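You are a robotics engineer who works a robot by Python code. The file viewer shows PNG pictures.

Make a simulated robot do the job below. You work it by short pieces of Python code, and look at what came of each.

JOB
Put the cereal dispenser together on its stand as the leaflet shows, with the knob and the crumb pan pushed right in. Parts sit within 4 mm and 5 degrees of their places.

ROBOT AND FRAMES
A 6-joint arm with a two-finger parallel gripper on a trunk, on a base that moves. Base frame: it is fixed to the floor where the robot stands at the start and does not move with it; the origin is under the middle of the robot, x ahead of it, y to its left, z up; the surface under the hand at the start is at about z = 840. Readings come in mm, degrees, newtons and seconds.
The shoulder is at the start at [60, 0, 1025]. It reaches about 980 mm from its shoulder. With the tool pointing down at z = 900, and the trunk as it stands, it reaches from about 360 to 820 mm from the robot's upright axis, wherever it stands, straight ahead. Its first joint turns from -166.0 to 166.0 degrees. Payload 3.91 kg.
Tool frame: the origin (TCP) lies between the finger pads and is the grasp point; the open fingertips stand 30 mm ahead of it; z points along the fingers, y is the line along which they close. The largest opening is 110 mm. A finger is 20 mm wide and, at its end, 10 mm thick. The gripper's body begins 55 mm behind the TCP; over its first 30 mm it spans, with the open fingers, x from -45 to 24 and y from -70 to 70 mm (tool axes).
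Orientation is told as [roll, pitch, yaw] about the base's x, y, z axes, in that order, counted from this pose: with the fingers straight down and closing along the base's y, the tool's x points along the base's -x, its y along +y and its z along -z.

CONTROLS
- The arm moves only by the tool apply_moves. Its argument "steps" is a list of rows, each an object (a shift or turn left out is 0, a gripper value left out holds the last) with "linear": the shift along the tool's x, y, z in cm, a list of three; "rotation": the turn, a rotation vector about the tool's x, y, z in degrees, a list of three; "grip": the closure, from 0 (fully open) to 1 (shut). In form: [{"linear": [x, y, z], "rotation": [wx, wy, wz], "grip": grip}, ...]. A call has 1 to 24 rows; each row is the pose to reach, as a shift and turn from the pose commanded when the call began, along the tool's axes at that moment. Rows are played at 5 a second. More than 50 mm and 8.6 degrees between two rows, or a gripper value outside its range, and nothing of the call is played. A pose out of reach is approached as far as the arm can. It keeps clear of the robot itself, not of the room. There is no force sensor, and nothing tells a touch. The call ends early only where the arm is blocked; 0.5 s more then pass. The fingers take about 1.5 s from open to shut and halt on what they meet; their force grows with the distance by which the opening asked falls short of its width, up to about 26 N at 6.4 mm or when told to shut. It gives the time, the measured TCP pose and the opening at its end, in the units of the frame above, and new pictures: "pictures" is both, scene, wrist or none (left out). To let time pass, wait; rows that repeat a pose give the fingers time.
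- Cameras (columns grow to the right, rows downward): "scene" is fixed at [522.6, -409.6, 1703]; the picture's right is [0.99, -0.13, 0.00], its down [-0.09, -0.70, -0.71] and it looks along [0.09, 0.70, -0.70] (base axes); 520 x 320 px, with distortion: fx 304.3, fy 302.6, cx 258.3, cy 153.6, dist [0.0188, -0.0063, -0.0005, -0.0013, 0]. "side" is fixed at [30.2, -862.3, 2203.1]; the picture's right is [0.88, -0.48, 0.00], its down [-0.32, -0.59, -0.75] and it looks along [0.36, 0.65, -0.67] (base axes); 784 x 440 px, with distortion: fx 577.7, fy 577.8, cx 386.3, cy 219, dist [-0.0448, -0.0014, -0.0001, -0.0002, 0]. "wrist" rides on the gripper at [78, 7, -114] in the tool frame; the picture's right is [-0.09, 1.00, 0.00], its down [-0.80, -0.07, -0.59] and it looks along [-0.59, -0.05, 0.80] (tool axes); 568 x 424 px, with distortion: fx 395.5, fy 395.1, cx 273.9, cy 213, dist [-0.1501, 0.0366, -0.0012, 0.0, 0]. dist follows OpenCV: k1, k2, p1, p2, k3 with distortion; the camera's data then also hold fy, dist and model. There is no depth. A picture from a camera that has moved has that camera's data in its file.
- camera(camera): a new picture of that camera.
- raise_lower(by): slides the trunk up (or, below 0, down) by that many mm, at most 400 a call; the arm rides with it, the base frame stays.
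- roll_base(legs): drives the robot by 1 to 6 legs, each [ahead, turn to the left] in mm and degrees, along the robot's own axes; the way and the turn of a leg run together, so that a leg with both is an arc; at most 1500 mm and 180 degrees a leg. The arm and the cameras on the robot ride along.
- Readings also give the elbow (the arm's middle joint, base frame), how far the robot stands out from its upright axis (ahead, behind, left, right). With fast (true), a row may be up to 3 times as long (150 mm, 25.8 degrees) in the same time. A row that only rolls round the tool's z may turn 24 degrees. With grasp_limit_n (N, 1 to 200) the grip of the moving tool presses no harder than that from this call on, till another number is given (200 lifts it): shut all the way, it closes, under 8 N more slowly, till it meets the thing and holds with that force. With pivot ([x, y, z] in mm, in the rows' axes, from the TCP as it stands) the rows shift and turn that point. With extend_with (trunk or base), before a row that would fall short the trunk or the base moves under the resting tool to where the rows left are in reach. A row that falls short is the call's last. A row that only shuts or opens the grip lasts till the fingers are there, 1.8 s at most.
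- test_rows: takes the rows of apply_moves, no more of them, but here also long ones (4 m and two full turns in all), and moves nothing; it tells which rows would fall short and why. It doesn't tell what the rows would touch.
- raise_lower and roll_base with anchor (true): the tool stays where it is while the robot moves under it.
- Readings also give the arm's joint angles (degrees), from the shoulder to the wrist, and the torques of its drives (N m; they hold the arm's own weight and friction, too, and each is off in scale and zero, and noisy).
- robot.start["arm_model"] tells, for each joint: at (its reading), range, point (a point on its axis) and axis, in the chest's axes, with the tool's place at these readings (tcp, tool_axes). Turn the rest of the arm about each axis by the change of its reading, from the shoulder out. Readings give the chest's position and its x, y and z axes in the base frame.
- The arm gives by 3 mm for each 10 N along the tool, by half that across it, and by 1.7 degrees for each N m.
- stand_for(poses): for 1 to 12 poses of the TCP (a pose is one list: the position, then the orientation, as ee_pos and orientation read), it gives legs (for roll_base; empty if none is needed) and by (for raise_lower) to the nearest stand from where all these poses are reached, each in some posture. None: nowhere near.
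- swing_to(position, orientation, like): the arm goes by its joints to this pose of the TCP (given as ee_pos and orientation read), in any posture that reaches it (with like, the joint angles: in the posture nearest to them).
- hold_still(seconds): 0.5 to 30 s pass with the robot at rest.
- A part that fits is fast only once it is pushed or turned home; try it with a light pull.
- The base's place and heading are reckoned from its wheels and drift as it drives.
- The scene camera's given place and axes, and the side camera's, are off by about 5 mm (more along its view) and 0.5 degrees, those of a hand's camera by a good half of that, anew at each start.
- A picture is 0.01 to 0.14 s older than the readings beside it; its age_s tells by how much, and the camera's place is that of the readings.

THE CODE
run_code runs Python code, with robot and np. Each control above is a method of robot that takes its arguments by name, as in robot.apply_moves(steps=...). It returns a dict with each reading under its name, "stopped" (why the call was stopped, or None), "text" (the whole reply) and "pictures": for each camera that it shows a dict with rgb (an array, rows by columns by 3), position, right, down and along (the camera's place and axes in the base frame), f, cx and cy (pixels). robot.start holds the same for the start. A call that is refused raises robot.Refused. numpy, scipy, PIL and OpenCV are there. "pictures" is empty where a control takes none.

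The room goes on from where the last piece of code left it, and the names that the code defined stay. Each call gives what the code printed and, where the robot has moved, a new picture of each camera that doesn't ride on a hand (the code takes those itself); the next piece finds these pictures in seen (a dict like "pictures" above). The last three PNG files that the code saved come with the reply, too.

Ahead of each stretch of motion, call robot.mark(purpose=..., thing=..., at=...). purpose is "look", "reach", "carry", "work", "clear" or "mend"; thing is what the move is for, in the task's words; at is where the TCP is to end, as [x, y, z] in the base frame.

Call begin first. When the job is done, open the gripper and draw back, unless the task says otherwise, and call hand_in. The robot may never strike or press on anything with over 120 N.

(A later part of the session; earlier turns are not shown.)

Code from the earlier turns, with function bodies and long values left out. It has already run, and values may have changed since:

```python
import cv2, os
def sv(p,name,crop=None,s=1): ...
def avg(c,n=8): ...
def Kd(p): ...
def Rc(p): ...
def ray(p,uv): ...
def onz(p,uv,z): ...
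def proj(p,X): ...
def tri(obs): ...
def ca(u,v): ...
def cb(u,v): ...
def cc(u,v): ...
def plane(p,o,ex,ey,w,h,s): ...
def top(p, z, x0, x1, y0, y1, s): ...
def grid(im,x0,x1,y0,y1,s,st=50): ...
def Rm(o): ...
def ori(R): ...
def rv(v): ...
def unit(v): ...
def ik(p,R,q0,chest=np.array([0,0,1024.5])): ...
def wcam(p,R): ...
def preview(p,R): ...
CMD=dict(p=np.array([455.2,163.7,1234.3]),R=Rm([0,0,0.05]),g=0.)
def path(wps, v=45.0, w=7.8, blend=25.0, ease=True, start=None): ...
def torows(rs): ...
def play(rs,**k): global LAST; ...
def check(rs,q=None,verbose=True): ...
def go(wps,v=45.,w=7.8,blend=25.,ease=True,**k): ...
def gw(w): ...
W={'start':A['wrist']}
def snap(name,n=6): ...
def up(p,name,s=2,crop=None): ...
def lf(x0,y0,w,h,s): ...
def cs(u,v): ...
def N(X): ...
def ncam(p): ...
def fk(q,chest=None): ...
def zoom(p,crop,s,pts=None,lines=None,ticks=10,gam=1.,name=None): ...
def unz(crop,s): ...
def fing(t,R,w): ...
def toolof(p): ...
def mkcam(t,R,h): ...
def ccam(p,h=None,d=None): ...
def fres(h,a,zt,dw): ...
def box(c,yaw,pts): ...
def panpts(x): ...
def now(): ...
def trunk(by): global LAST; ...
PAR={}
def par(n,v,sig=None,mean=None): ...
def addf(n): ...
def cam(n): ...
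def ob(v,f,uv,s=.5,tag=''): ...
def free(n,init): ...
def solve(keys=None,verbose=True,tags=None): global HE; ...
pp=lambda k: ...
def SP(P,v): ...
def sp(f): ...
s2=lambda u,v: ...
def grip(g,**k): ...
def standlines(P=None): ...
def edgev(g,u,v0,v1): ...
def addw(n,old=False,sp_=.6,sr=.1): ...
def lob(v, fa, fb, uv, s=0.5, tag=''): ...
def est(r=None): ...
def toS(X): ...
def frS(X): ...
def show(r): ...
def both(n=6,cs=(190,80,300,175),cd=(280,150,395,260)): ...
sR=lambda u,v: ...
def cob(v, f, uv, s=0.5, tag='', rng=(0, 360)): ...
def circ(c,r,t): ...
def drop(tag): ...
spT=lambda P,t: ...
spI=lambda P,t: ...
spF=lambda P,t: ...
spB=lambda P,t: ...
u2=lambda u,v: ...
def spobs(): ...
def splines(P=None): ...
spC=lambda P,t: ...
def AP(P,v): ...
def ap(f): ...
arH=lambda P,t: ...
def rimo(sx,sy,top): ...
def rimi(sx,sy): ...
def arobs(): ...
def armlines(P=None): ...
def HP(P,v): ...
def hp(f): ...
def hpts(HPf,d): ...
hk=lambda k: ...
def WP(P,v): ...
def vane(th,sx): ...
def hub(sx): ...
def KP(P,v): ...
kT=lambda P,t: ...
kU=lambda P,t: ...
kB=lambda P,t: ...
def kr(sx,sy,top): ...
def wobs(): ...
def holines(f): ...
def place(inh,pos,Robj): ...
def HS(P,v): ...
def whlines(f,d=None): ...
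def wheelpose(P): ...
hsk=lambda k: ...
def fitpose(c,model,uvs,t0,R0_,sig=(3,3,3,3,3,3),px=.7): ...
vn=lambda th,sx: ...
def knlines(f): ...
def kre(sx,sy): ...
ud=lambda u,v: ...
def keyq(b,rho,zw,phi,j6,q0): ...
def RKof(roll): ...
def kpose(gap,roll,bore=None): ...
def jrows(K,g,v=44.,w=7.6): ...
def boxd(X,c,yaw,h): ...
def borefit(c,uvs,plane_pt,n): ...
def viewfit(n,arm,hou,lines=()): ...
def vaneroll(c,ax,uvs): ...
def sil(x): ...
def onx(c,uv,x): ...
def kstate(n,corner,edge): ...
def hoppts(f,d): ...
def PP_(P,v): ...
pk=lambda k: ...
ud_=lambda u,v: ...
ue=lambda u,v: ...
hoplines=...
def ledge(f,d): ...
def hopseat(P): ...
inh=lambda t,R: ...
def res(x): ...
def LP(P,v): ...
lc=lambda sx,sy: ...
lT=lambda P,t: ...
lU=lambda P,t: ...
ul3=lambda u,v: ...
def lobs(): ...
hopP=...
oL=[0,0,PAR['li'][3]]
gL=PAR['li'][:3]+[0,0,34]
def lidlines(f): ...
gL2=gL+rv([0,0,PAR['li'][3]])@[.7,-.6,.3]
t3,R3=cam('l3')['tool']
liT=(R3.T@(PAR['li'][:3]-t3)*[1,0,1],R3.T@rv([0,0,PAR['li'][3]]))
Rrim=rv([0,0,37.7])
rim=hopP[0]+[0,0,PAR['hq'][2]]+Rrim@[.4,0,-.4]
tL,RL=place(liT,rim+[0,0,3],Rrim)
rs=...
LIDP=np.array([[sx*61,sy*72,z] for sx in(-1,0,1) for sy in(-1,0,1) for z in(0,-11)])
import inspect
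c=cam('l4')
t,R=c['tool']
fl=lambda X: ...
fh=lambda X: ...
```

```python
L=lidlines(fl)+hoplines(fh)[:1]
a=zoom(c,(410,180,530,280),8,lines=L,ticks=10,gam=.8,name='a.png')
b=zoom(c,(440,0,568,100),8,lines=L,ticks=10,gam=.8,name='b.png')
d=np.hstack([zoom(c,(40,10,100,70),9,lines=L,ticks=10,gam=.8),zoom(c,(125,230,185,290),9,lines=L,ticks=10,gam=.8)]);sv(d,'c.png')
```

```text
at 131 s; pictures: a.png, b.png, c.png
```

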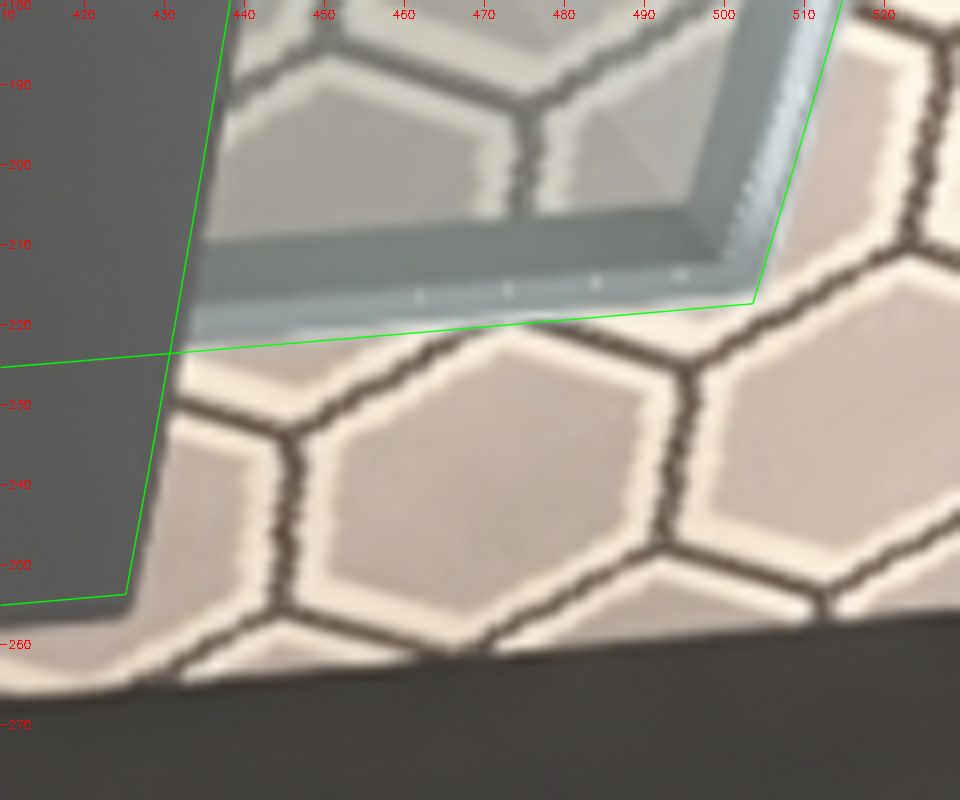

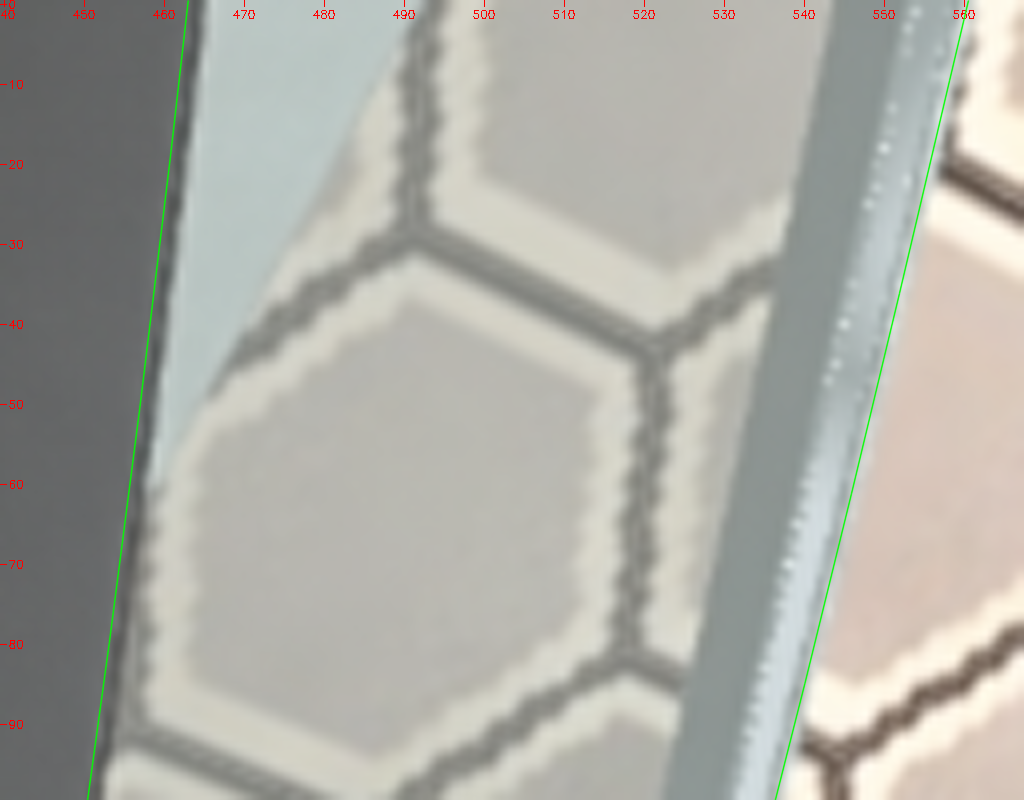

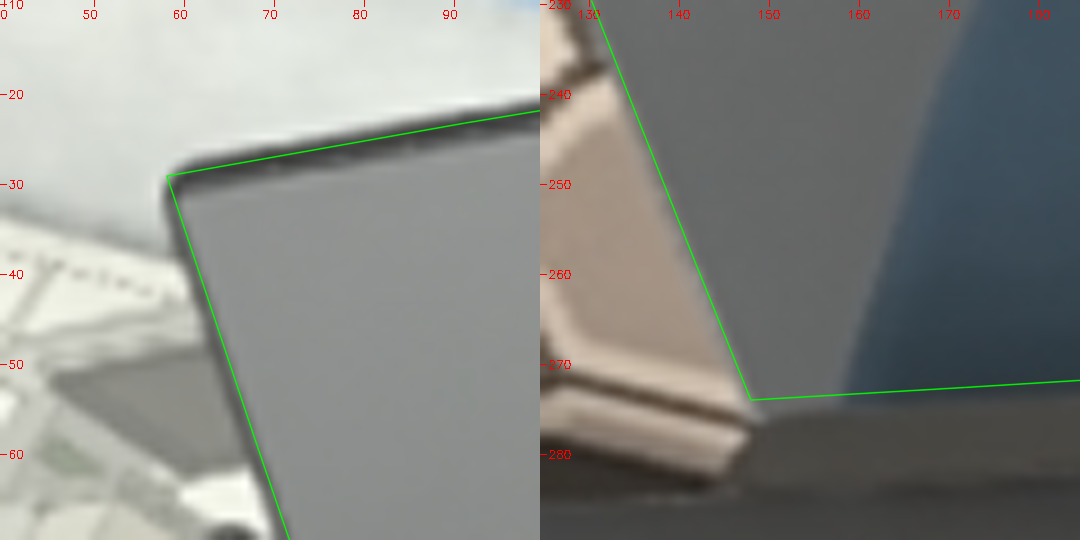

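```python
def onplane(c,uv,t0,R0,z=0):
    d=np.array(ray(c,np.array(uv,float))) ;d=d.reshape(-1,3)[-1]
    o=np.array(c['position'],float);n=R0[:,2]
    s=((t0+n*z-o)@n)/(d@n);return R0.T@(o+s*d-t0)
Rl=R@liT[1];tl=R@liT[0]+t
print('lid')
for uv in [(426.0,256.4),(411,257.7),(439.3,182),(431,228),(453,97),(465.2,3),(99,21),(64,27),(58.7,34),(69,63),(133,239),(147,275)]:
    print(uv,onplane(c,uv,tl,Rl,-.7).round(1))
print('rim')
for uv in [(503.6,216),(436,222.2),(470,219),(514,181),(536,97),(547,50),(559.3,4),(499.3,212),(436,217.4)]:
    print(uv,onplane(c,uv,rim,Rrim).round(1))
print(PAR['hq'],ori(Rrim@np.eye(3)))
S_=both(6)
print(type(S_))
a=zoom(S_[0],(215,0,295,80),10,lines=lidlines(fl)+hoplines(fh)[:1],name='a.png')
b=zoom(S_[1],(298,85,388,165),10,lines=lidlines(fl)+hoplines(fh)[:1],name='b.png')
```

```text
lid
(426.0, 256.4) [63.5 72.5 -0.7]
(411, 257.7) [63.5 64.7 -0.7]
(439.3, 182) [18.7 72.5 -0.7]
(431, 228) [44.9 72.4 -0.7]
(453, 97) [-20.5  72.8  -0.7]
(465.2, 3) [-55.3  72.8  -0.7]
(99, 21) [-61.2 -55.7  -0.7]
(64, 27) [-61.2 -69.4  -0.7]
(58.7, 34) [-59.2 -72.3  -0.7]
(69, 63) [-48.3 -72.1  -0.7]
(133, 239) [ 37.5 -72.4  -0.7]
(147, 275) [ 62.4 -72.7  -0.7]
rim
(503.6, 216) [60.6 70.3  0. ]
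(436, 222.2) [60.8 30.2  0. ]
(470, 219) [60.6 50.1  0. ]
(514, 181) [37.  70.5  0. ]
(536, 97) [-9.9 70.3  0. ]
(547, 50) [-32.   70.1   0. ]
(559.3, 4) [-51.4  70.9   0. ]
(499.3, 212) [57.4 66.9  0. ]
(436, 217.4) [57.4 29.7  0. ]
[ 60.9  70.8 173.   33.4  46.4   5.8  12.7] [-180.     0.  -142.3]
<class 'tuple'>
at 131 s; pictures: a.png, b.png
```

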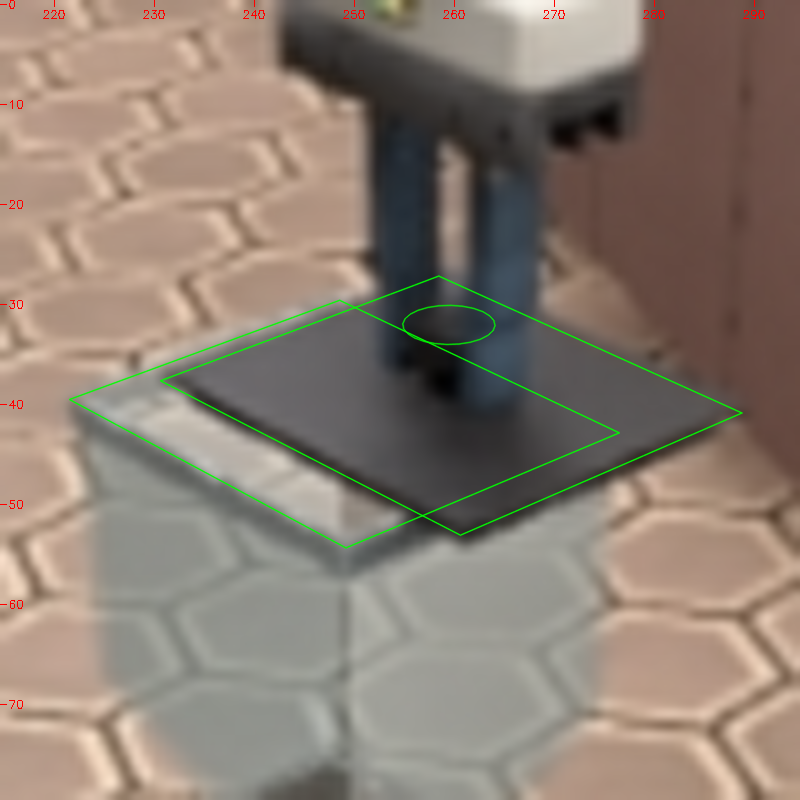

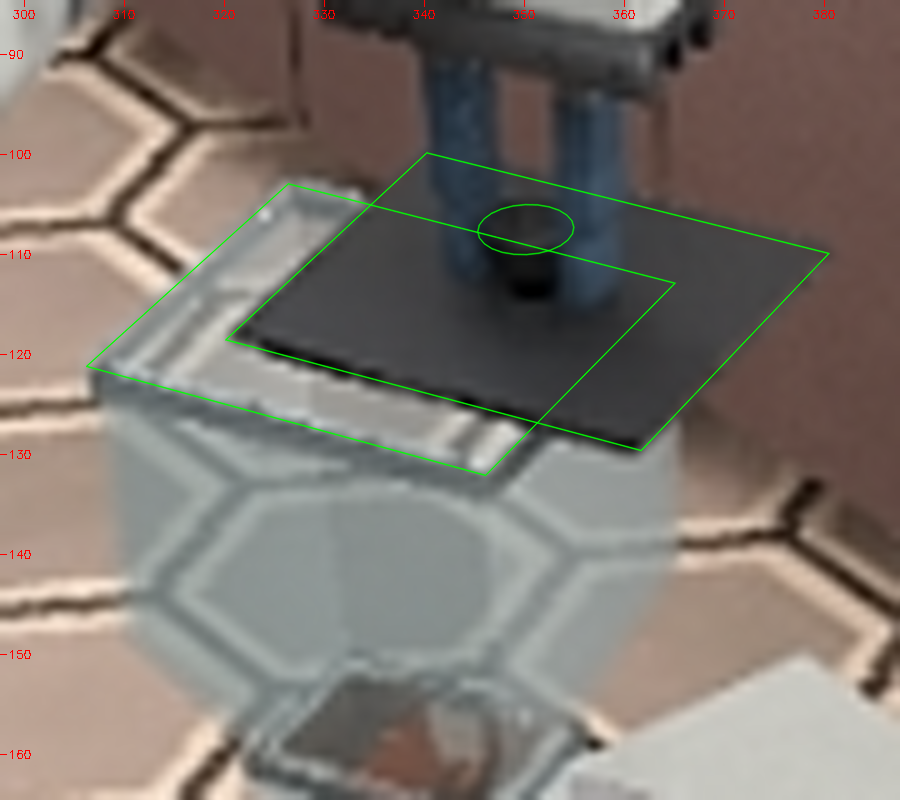

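```python
tL2=tL+Rrim@np.array([-.9,-.5,0]);RL2=rv([0,0,.25])@RL
print(tL2,ori(RL2))
go([(tL2+Rrim@[.8,-14,22],RL2),(tL2+Rrim@[.8,0,16],RL2),(tL2+Rrim@[.8,0,11.5],RL2)],v=22,blend=10)
snap('l5');addw('l5')
c=cam('l5');t,R=c['tool'];print(Rrim.T@(t-tL2),ori(R))
S_=both(6)
a=zoom(S_[0],(215,0,295,80),10,lines=lidlines(fl)+hoplines(fh)[:1],name='a.png')
b=zoom(S_[1],(298,85,388,165),10,lines=lidlines(fl)+hoplines(fh)[:1],name='b.png')
zoom(c,(0,0,568,424),2,lines=lidlines(fl)+hoplines(fh)[:1],ticks=50,name='c.png')
```

```text
[ 595.6  607.3 1276.8] [ 0.   0.2 37.7]
t 132.2 pos [ 596.2  607.4 1287.9] S [ 79.8  -1.5 431.2] ori [-0.14, 0.16, 37.73] w 28.6 err [-0.1 -0.5 -0.4] [-0.06, -0.16, 0.01] stopped None
  q [28.7, 36.6, 0.0, 56.6, -0.1, 87.0, 2.4] tau [-0.01, -27.14, 0.07, -6.63, 0.08, -0.03, 0.04] chest z 1177.8
[ 0.5 -0.3 11.1] [-0.1  0.2 37.7]
at 132 s; pictures: scene, side, a.png, b.png, c.png
```

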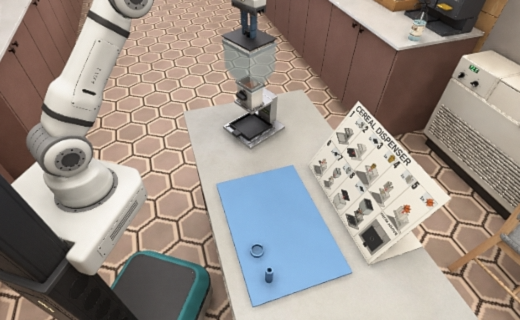

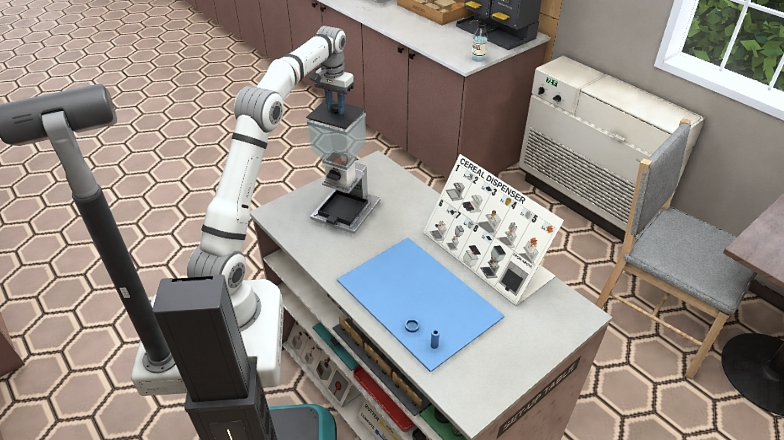

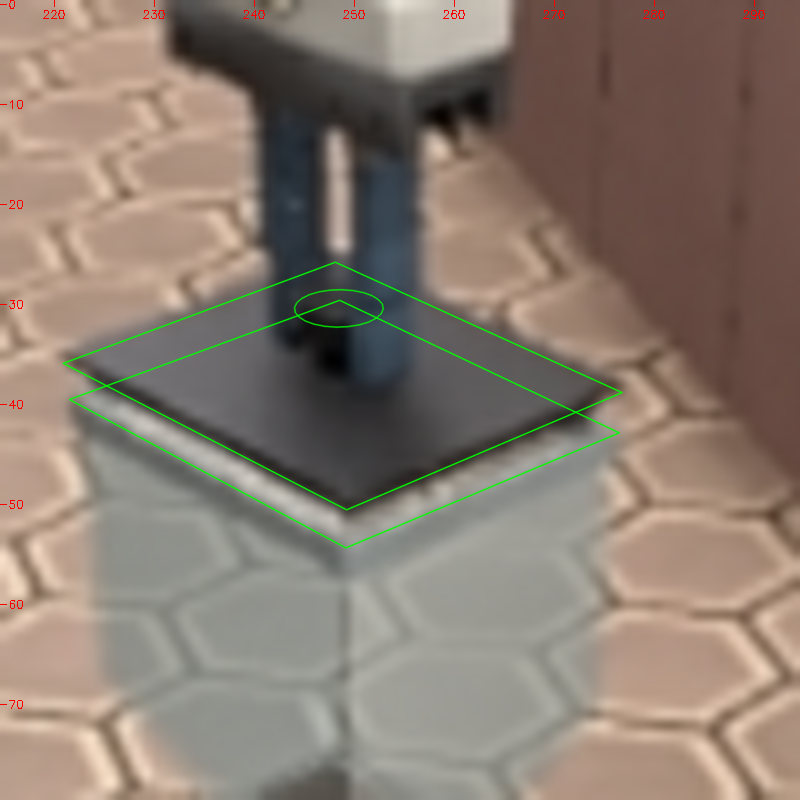

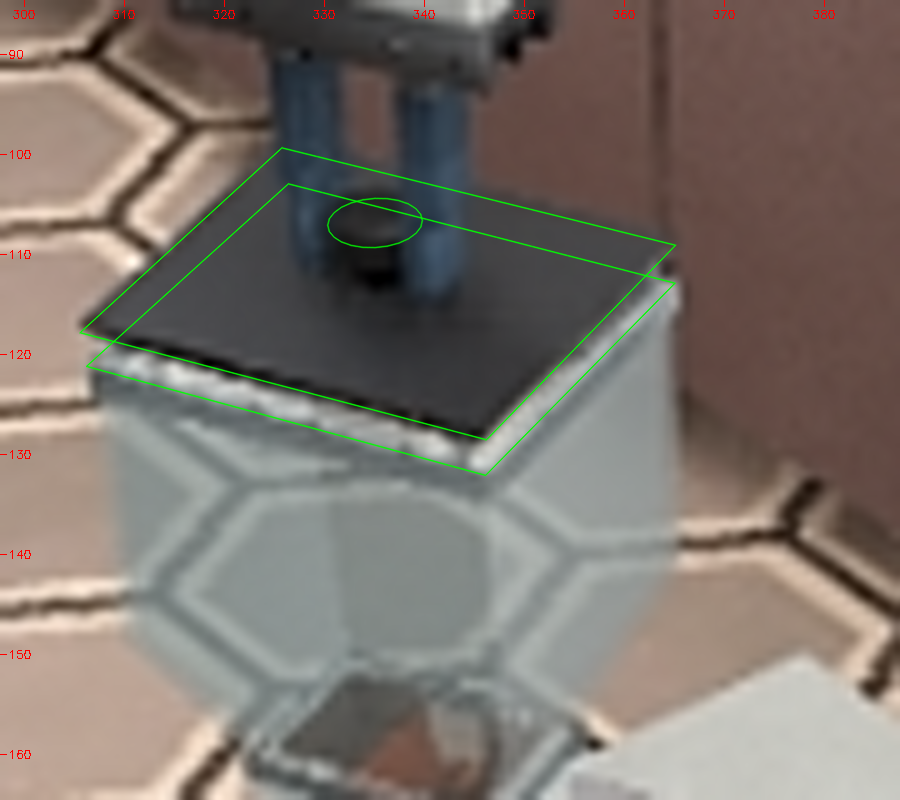

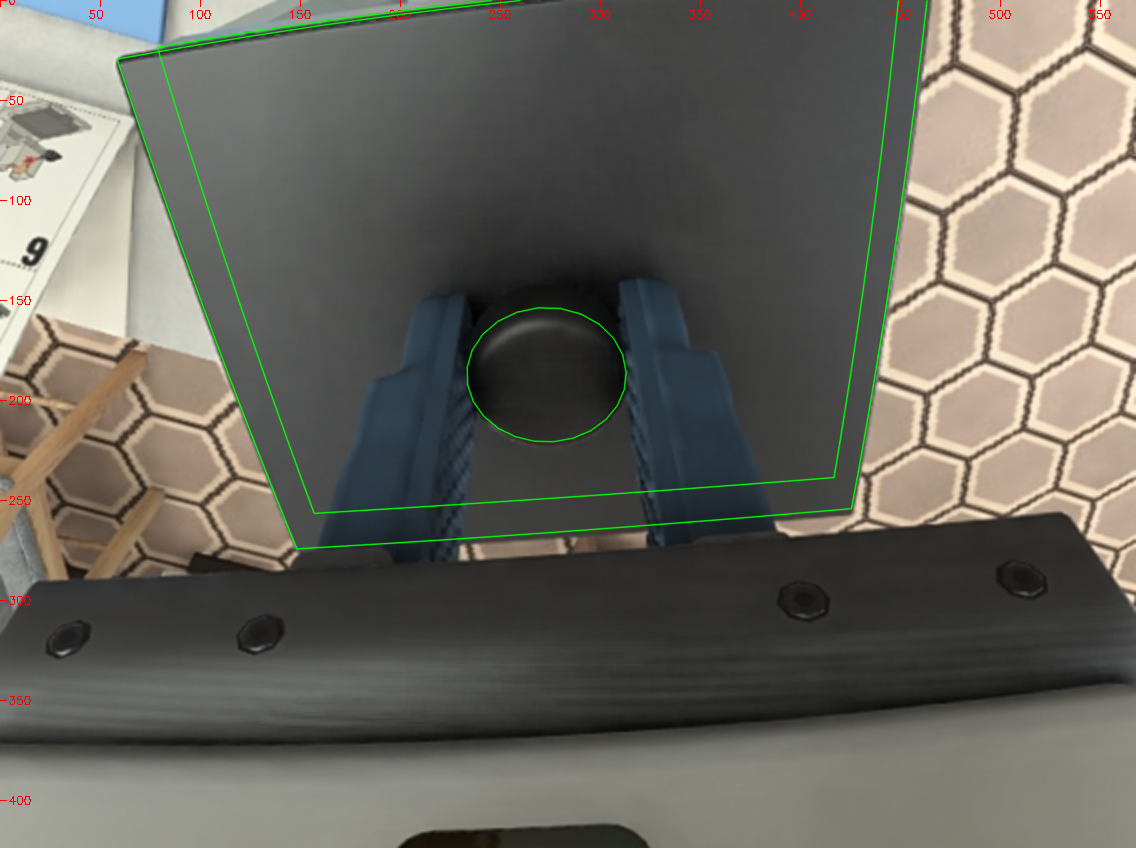

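```python
S0=S_
play([(tL2+Rrim@[.4,.2,z],RL2,1.) for z in (8.5,5.5,2.5,0,-1.5)])
snap('l6');addw('l6')
c=cam('l6');t,R=c['tool'];print(Rrim.T@(t-tL2),ori(R))
S_=both(6)
a=zoom(S_[0],(215,0,295,80),10,name='a.png')
b=zoom(S_[1],(298,85,388,165),10,name='b.png')
zoom(c,(0,0,568,424),2,lines=lidlines(fl)+hoplines(fh)[:1],ticks=50,name='c.png')
```

```text
t 133.3 pos [ 595.1  606.4 1276.3] S [ 78.3  -1.6 419.6] ori [-0.09, 0.16, 37.63] w 28.6 err [-0.7 -1.3  1. ] [-0.03, -0.13, -0.08] stopped None
  q [28.8, 36.4, 0.0, 58.8, -0.1, 85.1, 2.4] tau [-0.79, -23.86, 0.13, -6.02, 0.07, 0.14, 0.03] chest z 1177.8
[-1.  -0.4 -0.5] [-0.1  0.2 37.6]
at 133 s; pictures: scene, side, a.png, b.png, c.png
```

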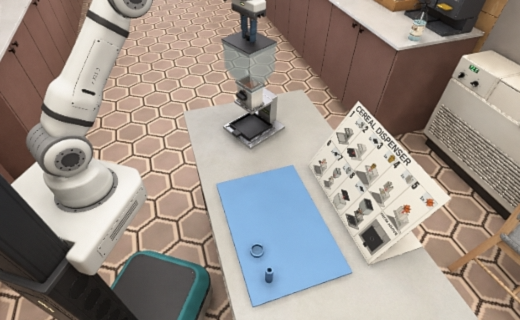

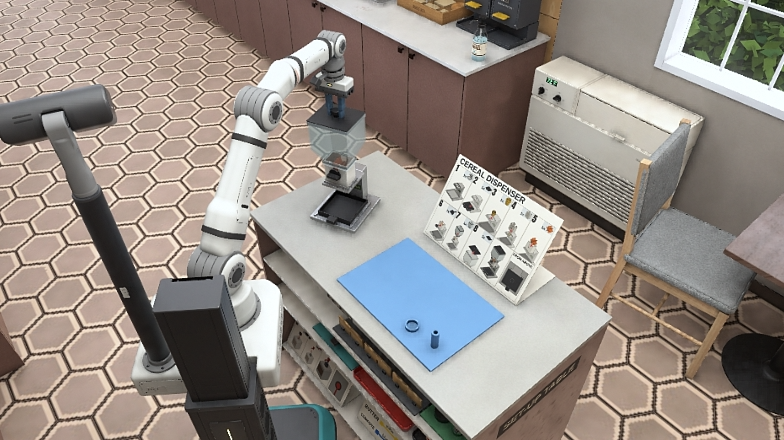

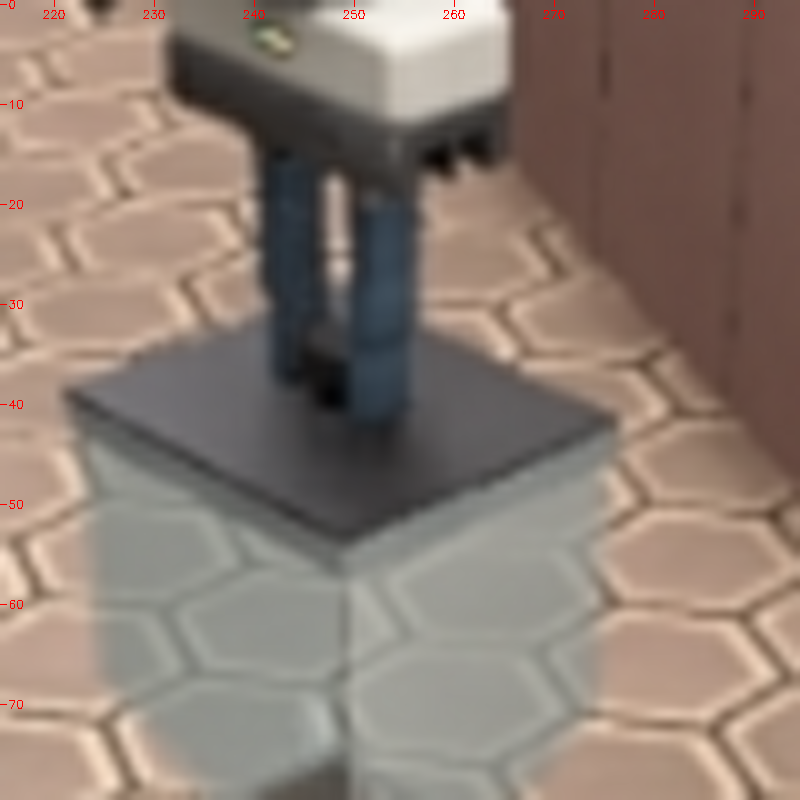

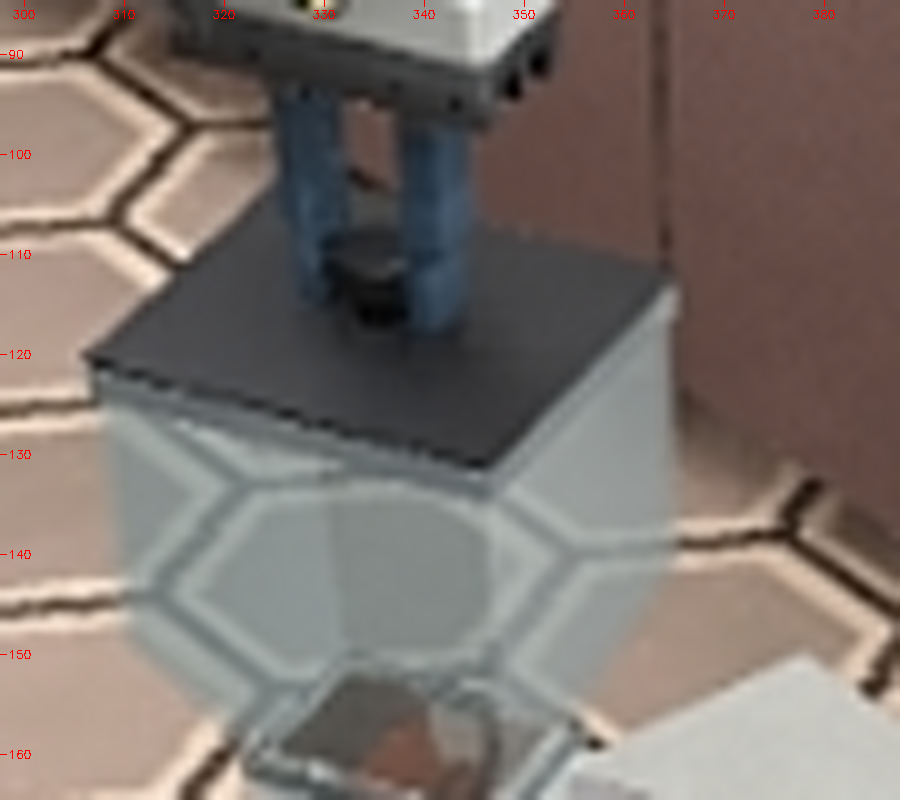

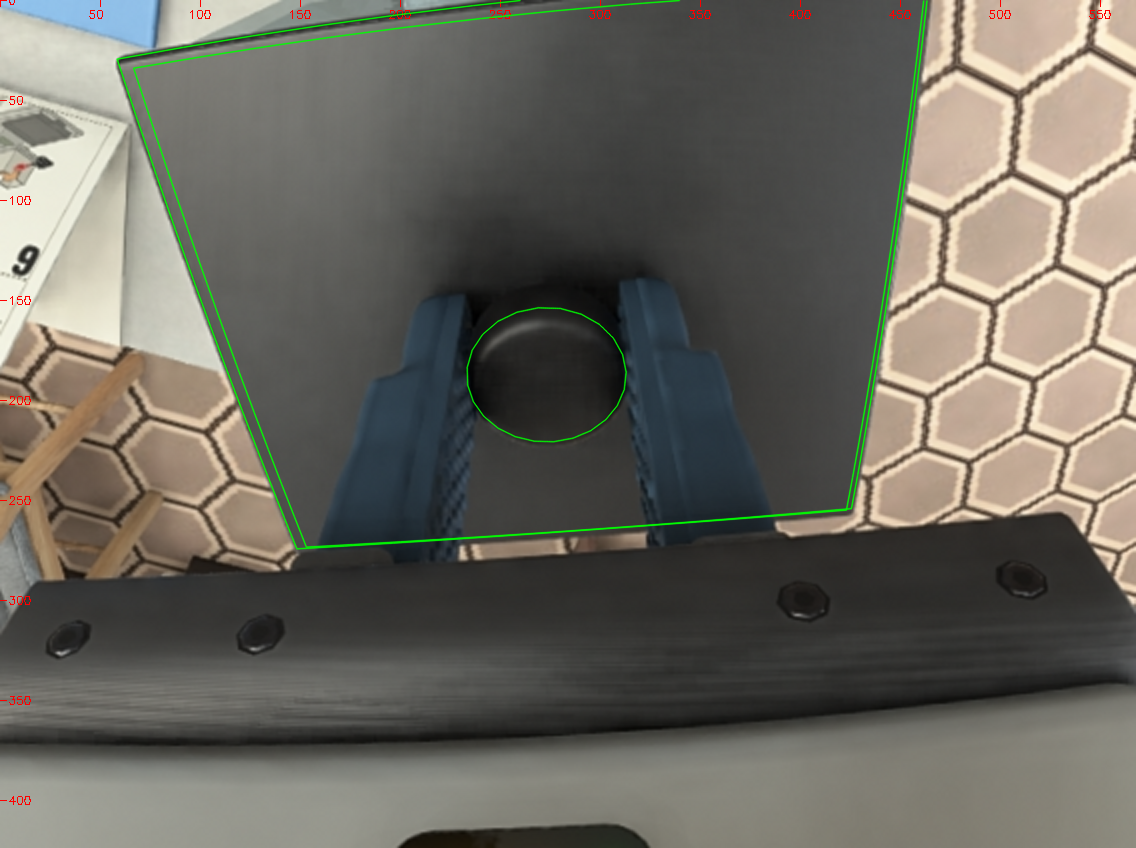

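```python
pE=tL2+Rrim@[-195,0,50]
rs=[(tL2+Rrim@[.4,.2,-.8],RL2,gw(46))]
st=dict(p=rs[0][0],R=RL2,g=gw(46))
rs2=path([(tL2+Rrim@[0,0,55],RL2,gw(60)),(pE,RL2,0.)],v=40,blend=25,start=st)
for p,R_,g in rs2: print((Rrim.T@(p-tL2)).round(1),round(g,2))
print(check(rs+rs2))
```

```text
[ 0.3  0.1 17.5] 0.54
[-4.6  0.  49.5] 0.46
[-35.9   0.   54.1] 0.37
[-72.2   0.   53.1] 0.29
[-108.9   -0.    52.2] 0.2
[-145.5   -0.    51.3] 0.12
[-182.2    0.    50.3] 0.03
[-195.   -0.   50.] 0.0
9 rows; qmin [27.8  5.6 50.9  0.  78.1  2.4  0. ] qmax [28.8 36.8 96.6  0.  92.8  3.4  0. ] maxstep [ 0.2  6.4 10.2  0.   4.7  0.2  0. ] end [27.8  5.6 96.6  0.  78.1  3.4  0. ]
[[28.8 36.7 58.4  0.  85.2  2.4  0. ]
 [28.8 36.8 55.4  0.  88.1  2.4  0. ]
 [28.8 36.5 50.9  0.  92.8  2.4  0. ]
 [28.7 30.3 60.7  0.  89.3  2.5  0. ]
 [28.5 23.9 70.9  0.  85.4  2.7  0. ]
 [28.3 18.1 79.6  0.  82.5  2.9  0. ]
 [28.1 12.6 87.3  0.  80.3  3.1  0. ]
 [27.9  7.4 94.3  0.  78.6  3.3  0. ]
 [27.8  5.6 96.6  0.  78.1  3.4  0. ]]
at 133 s; pictures: none, as the robot has not moved
```

```python
robot.mark(purpose='clear',thing='lid',at=[float(x) for x in pE])
play(rs)
play(rs2)
snap('e1',8);addw('e1')
c=cam('e1');t,R=c['tool']
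S_=both(8)
a=np.hstack([zoom(S_[0],(215,15,295,155),7),cv2.resize(zoom(S_[1],(298,95,388,235),7),None,fx=1,fy=1)]);sv(a,'a.png')
zoom(c,(0,0,568,424),2,ticks=50,name='b.png')
```

```text
t 134.1 pos [ 595.6  606.2 1275.4] S [ 78.6  -2.  418.7] ori [-0.15, 0.11, 37.63] w 45.7 err [-0.3 -1.5 -0.6] [-0.05, -0.21, -0.09] stopped None
  q [28.8, 36.4, 0.0, 58.9, -0.1, 85.0, 2.4] tau [-0.82, -26.7, 0.23, -6.28, -0.02, -0.1, 0.04] chest z 1177.7
t 136.9 pos [ 441.1  489.1 1325.9] S [-115.2    0.1  469.2] ori [-0.12, 0.04, 37.71] w 109.7 err [-0.2  1.  -0.9] [0.02, -0.25, -0.0] stopped None
  q [27.6, 5.5, 0.0, 96.7, 0.0, 77.9, 3.6] tau [-0.78, -14.19, 0.27, -6.48, -0.09, -0.02, 0.12] chest z 1177.8
at 137 s; pictures: scene, side, a.png, b.png
```

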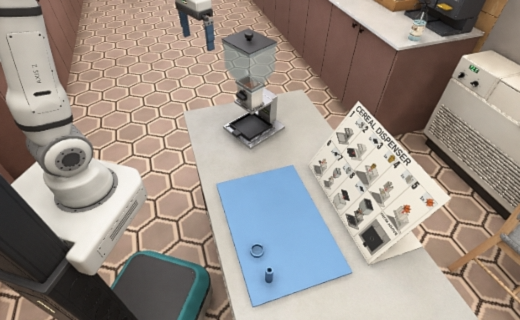

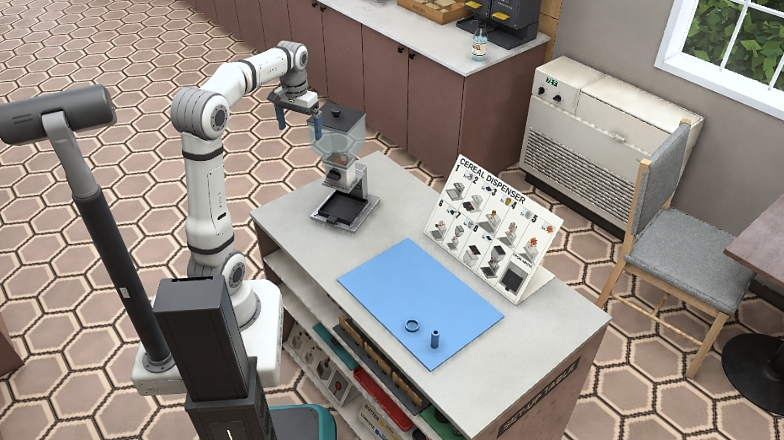

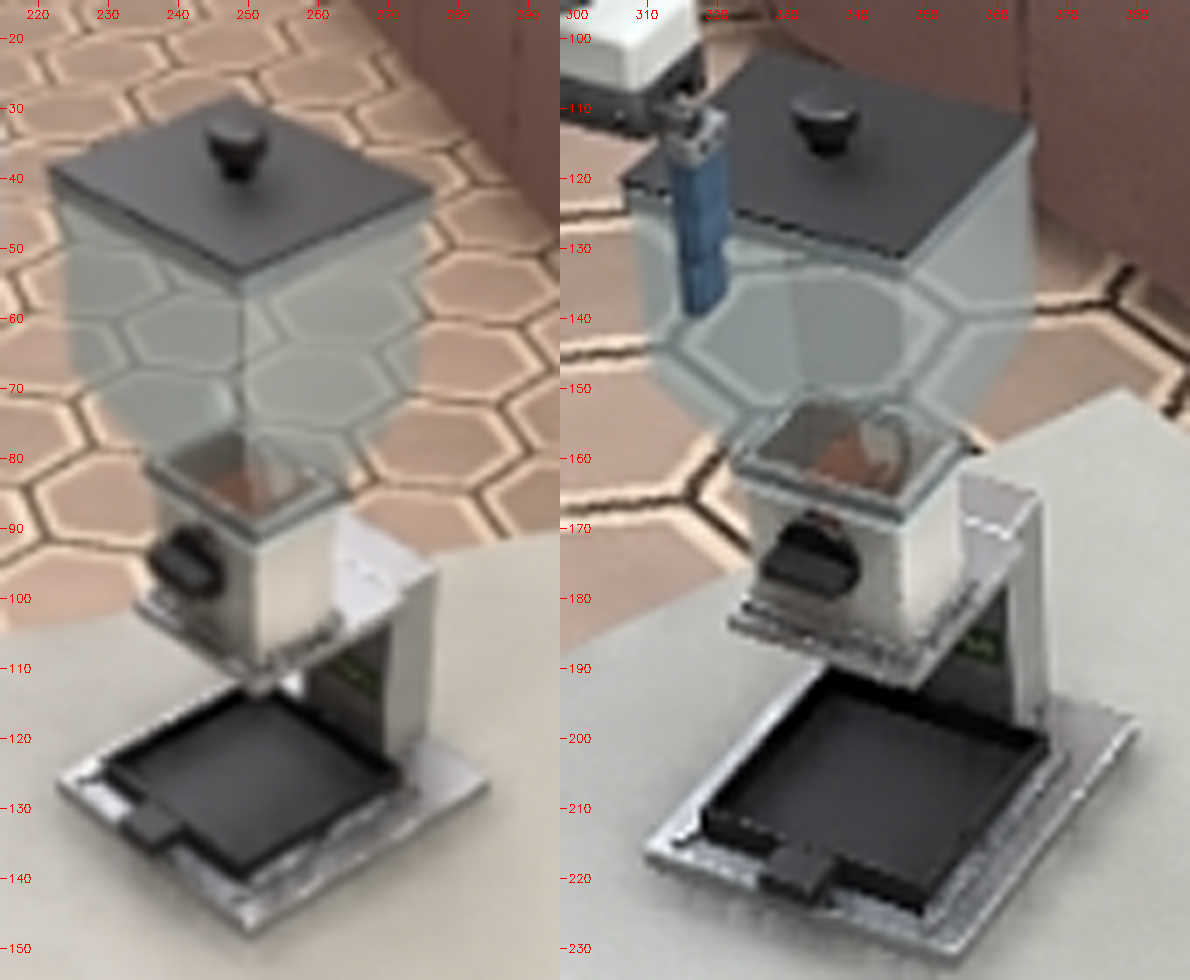

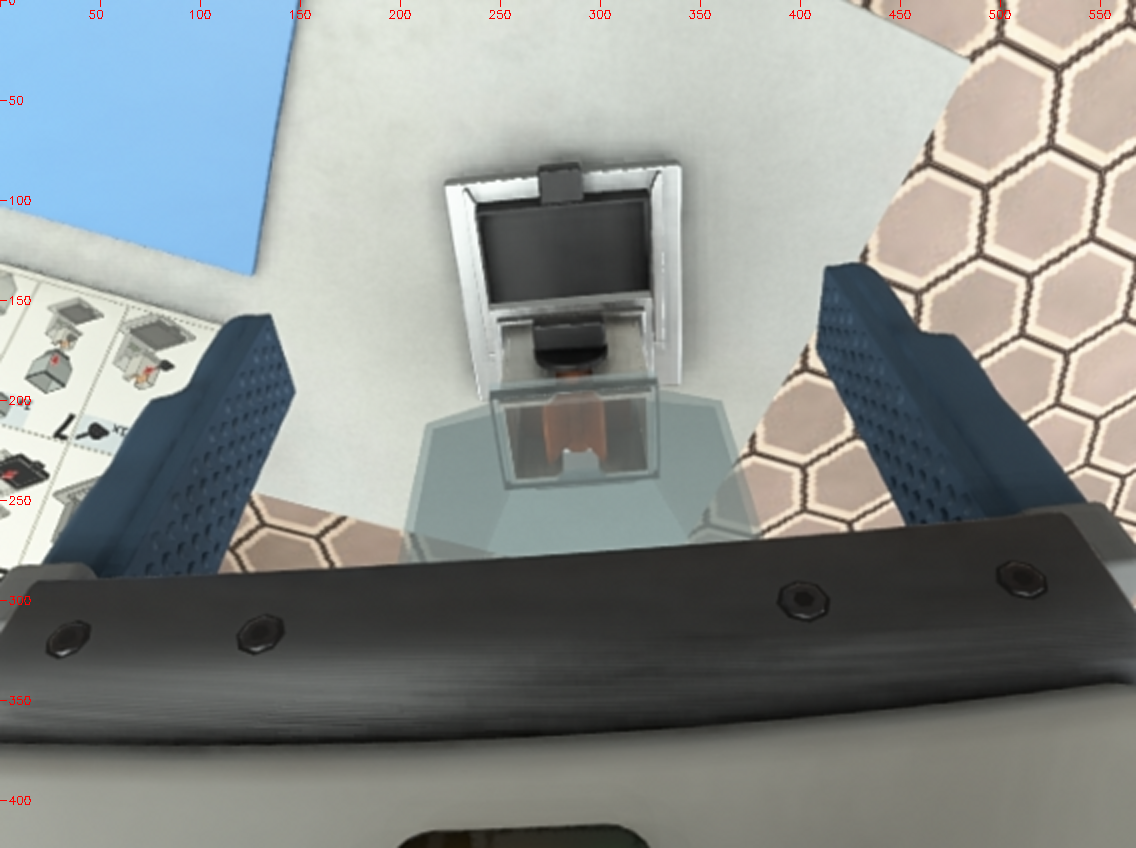

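```python
im=zoom(c,(210,70,355,255),6,gam=.7,ticks=0);im=np.ascontiguousarray(im[::-1,::-1]);sv(im,'a.png')
print(list(W.keys()))
print([k for k in PAR if not k.startswith('v_')])
im=zoom(S_[0],(300,95,455,270),6,ticks=0);sv(im,'b.png')
import os;print([f for f in os.listdir('.') if f.endswith('png')])
```

```text
['start', 'leaf', 'leaf2', 'pan1', 'pan2', 'pan3', 'pan4', 'pan5', 'pan6', 'pan7', 'pan8', 'sp1', 'sp2', 'sp3', 'sp4', 'sp5', 'sp6', 'sp7', 'h1', 'h2', 'h3', 'h4', 'h5', 'h6', 'w1', 'w2', 'w3', 'w4', 'w5', 'w6', 'w7', 'w8', 'k1', 'k2', 'k3', 'k4', 'k5', 'k6', 'k7', 'k8', 'k9', 'k10', 'k11', 'k12', 'k13', 'k14', 'k15', 'b1', 'b2', 'b3', 'b4', 'b5', 'b6', 'b7', 'b8', 'b9', 'b10', 'l1', 'l2', 'l3', 'l4', 'l5', 'l6', 'e1']
['he', 'fin', 'old', 'pan', 'p_mFL', 'p_mFR', 'p_lFR', 'p_lBL', 'p_fBL', 'p_fBR', 'st', 'sb', 'sp', 'ar', 'ho', 'hd', 'wh', 'wd', 'kn', 'kd', 'hs', 'kw', 'hs_k8', 'hs_k9', 'hs_k10', 'hs_k12', 'hs_k13', 'hs_k15', 'hp', 'hq', 'hl', 'li', 'ld']
['a.png', 'c.png', 'b.png']
at 137 s; pictures: a.png, b.png
```

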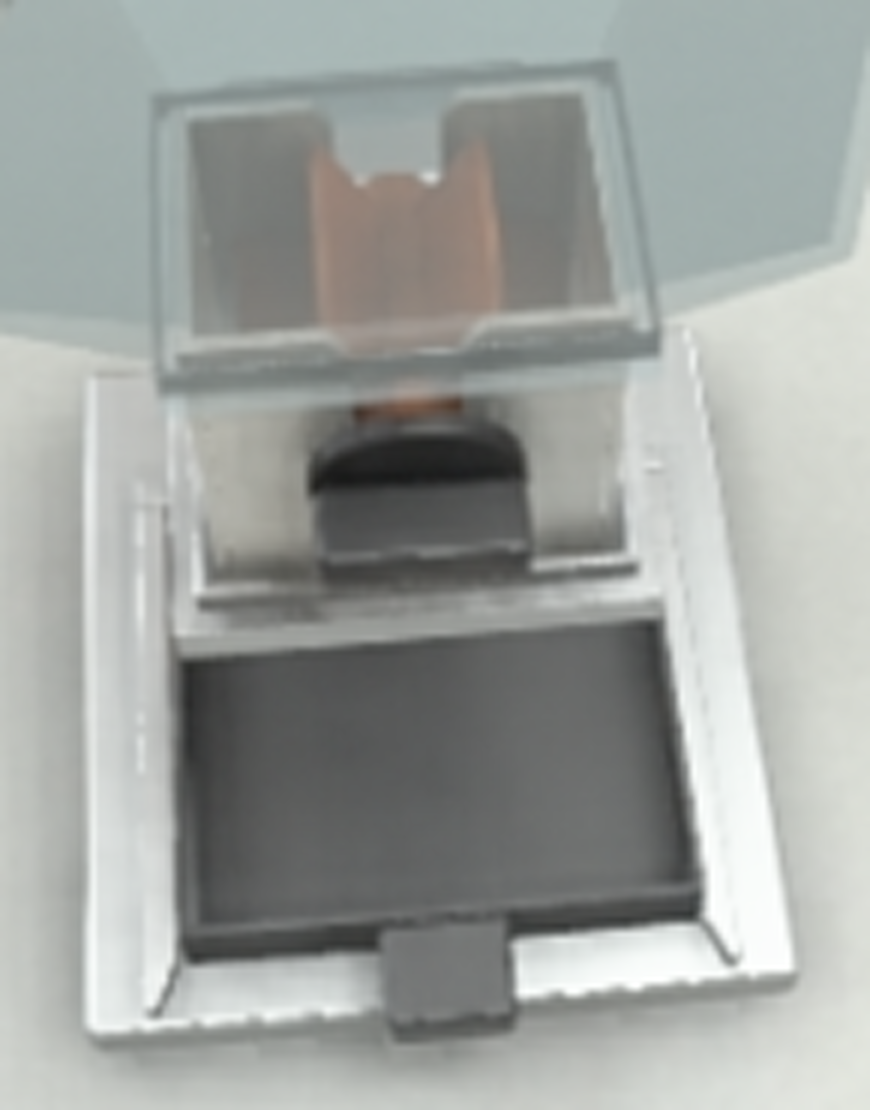

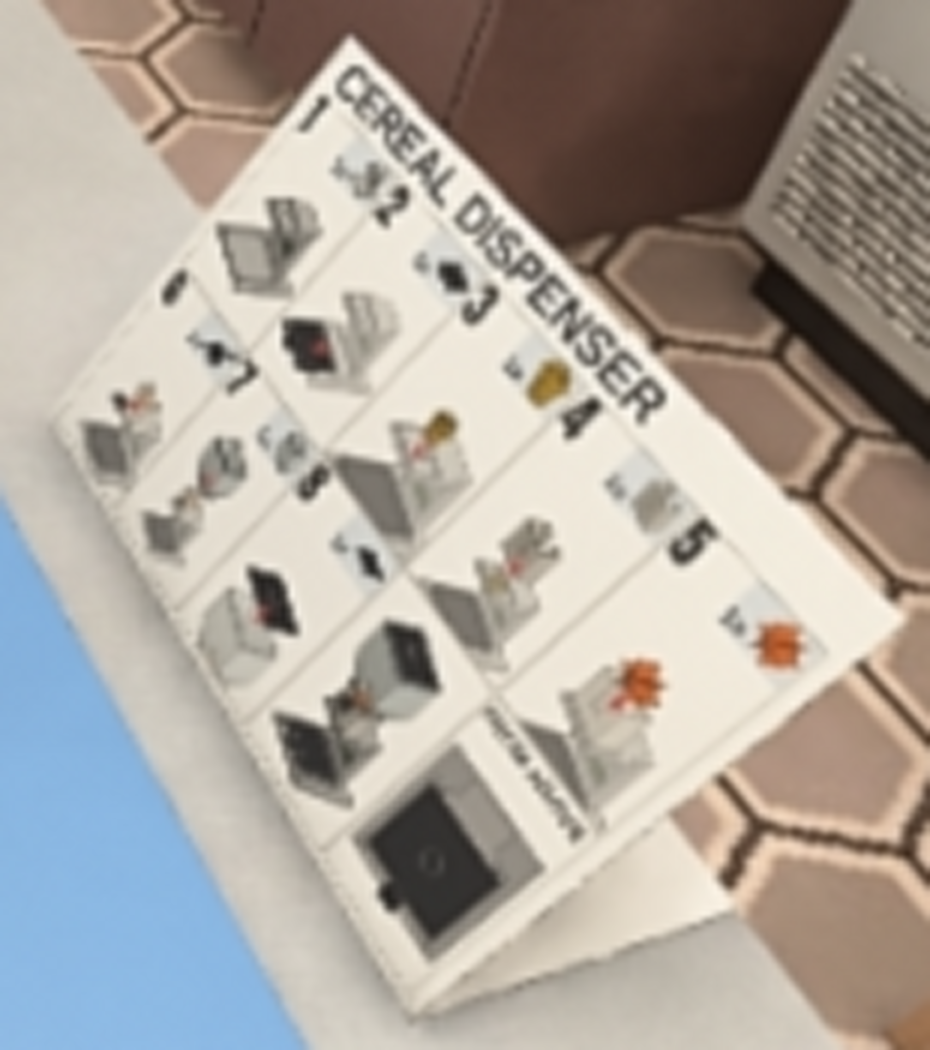

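```python
for k in ['kn','kd','kw','hs_k15','wh','wd','pan','st','sb','ho','hd']: print(k,np.round(PAR[k],2).tolist())
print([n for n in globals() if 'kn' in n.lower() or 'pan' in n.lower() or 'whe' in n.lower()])
snap('e2',20);addw('e2');c=cam('e2')
zoom(c,(255,145,320,195),16,gam=.6,ticks=5,name='a.png')
zoom(cam('k15'),(0,0,568,424),2,gam=.7,ticks=50,name='b.png')
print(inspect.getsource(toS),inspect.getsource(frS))
```

```text
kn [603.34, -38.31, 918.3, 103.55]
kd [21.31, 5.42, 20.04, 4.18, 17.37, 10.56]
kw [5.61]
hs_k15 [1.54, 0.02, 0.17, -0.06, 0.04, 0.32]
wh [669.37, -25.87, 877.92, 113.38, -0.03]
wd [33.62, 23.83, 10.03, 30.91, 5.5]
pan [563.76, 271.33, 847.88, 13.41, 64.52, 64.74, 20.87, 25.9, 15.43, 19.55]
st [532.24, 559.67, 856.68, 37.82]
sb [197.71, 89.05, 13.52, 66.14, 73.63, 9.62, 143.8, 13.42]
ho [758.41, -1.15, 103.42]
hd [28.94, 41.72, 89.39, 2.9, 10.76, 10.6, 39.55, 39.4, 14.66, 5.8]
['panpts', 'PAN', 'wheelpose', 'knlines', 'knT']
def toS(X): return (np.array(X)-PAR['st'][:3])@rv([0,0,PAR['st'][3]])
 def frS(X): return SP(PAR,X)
at 137 s; pictures: a.png, b.png
```

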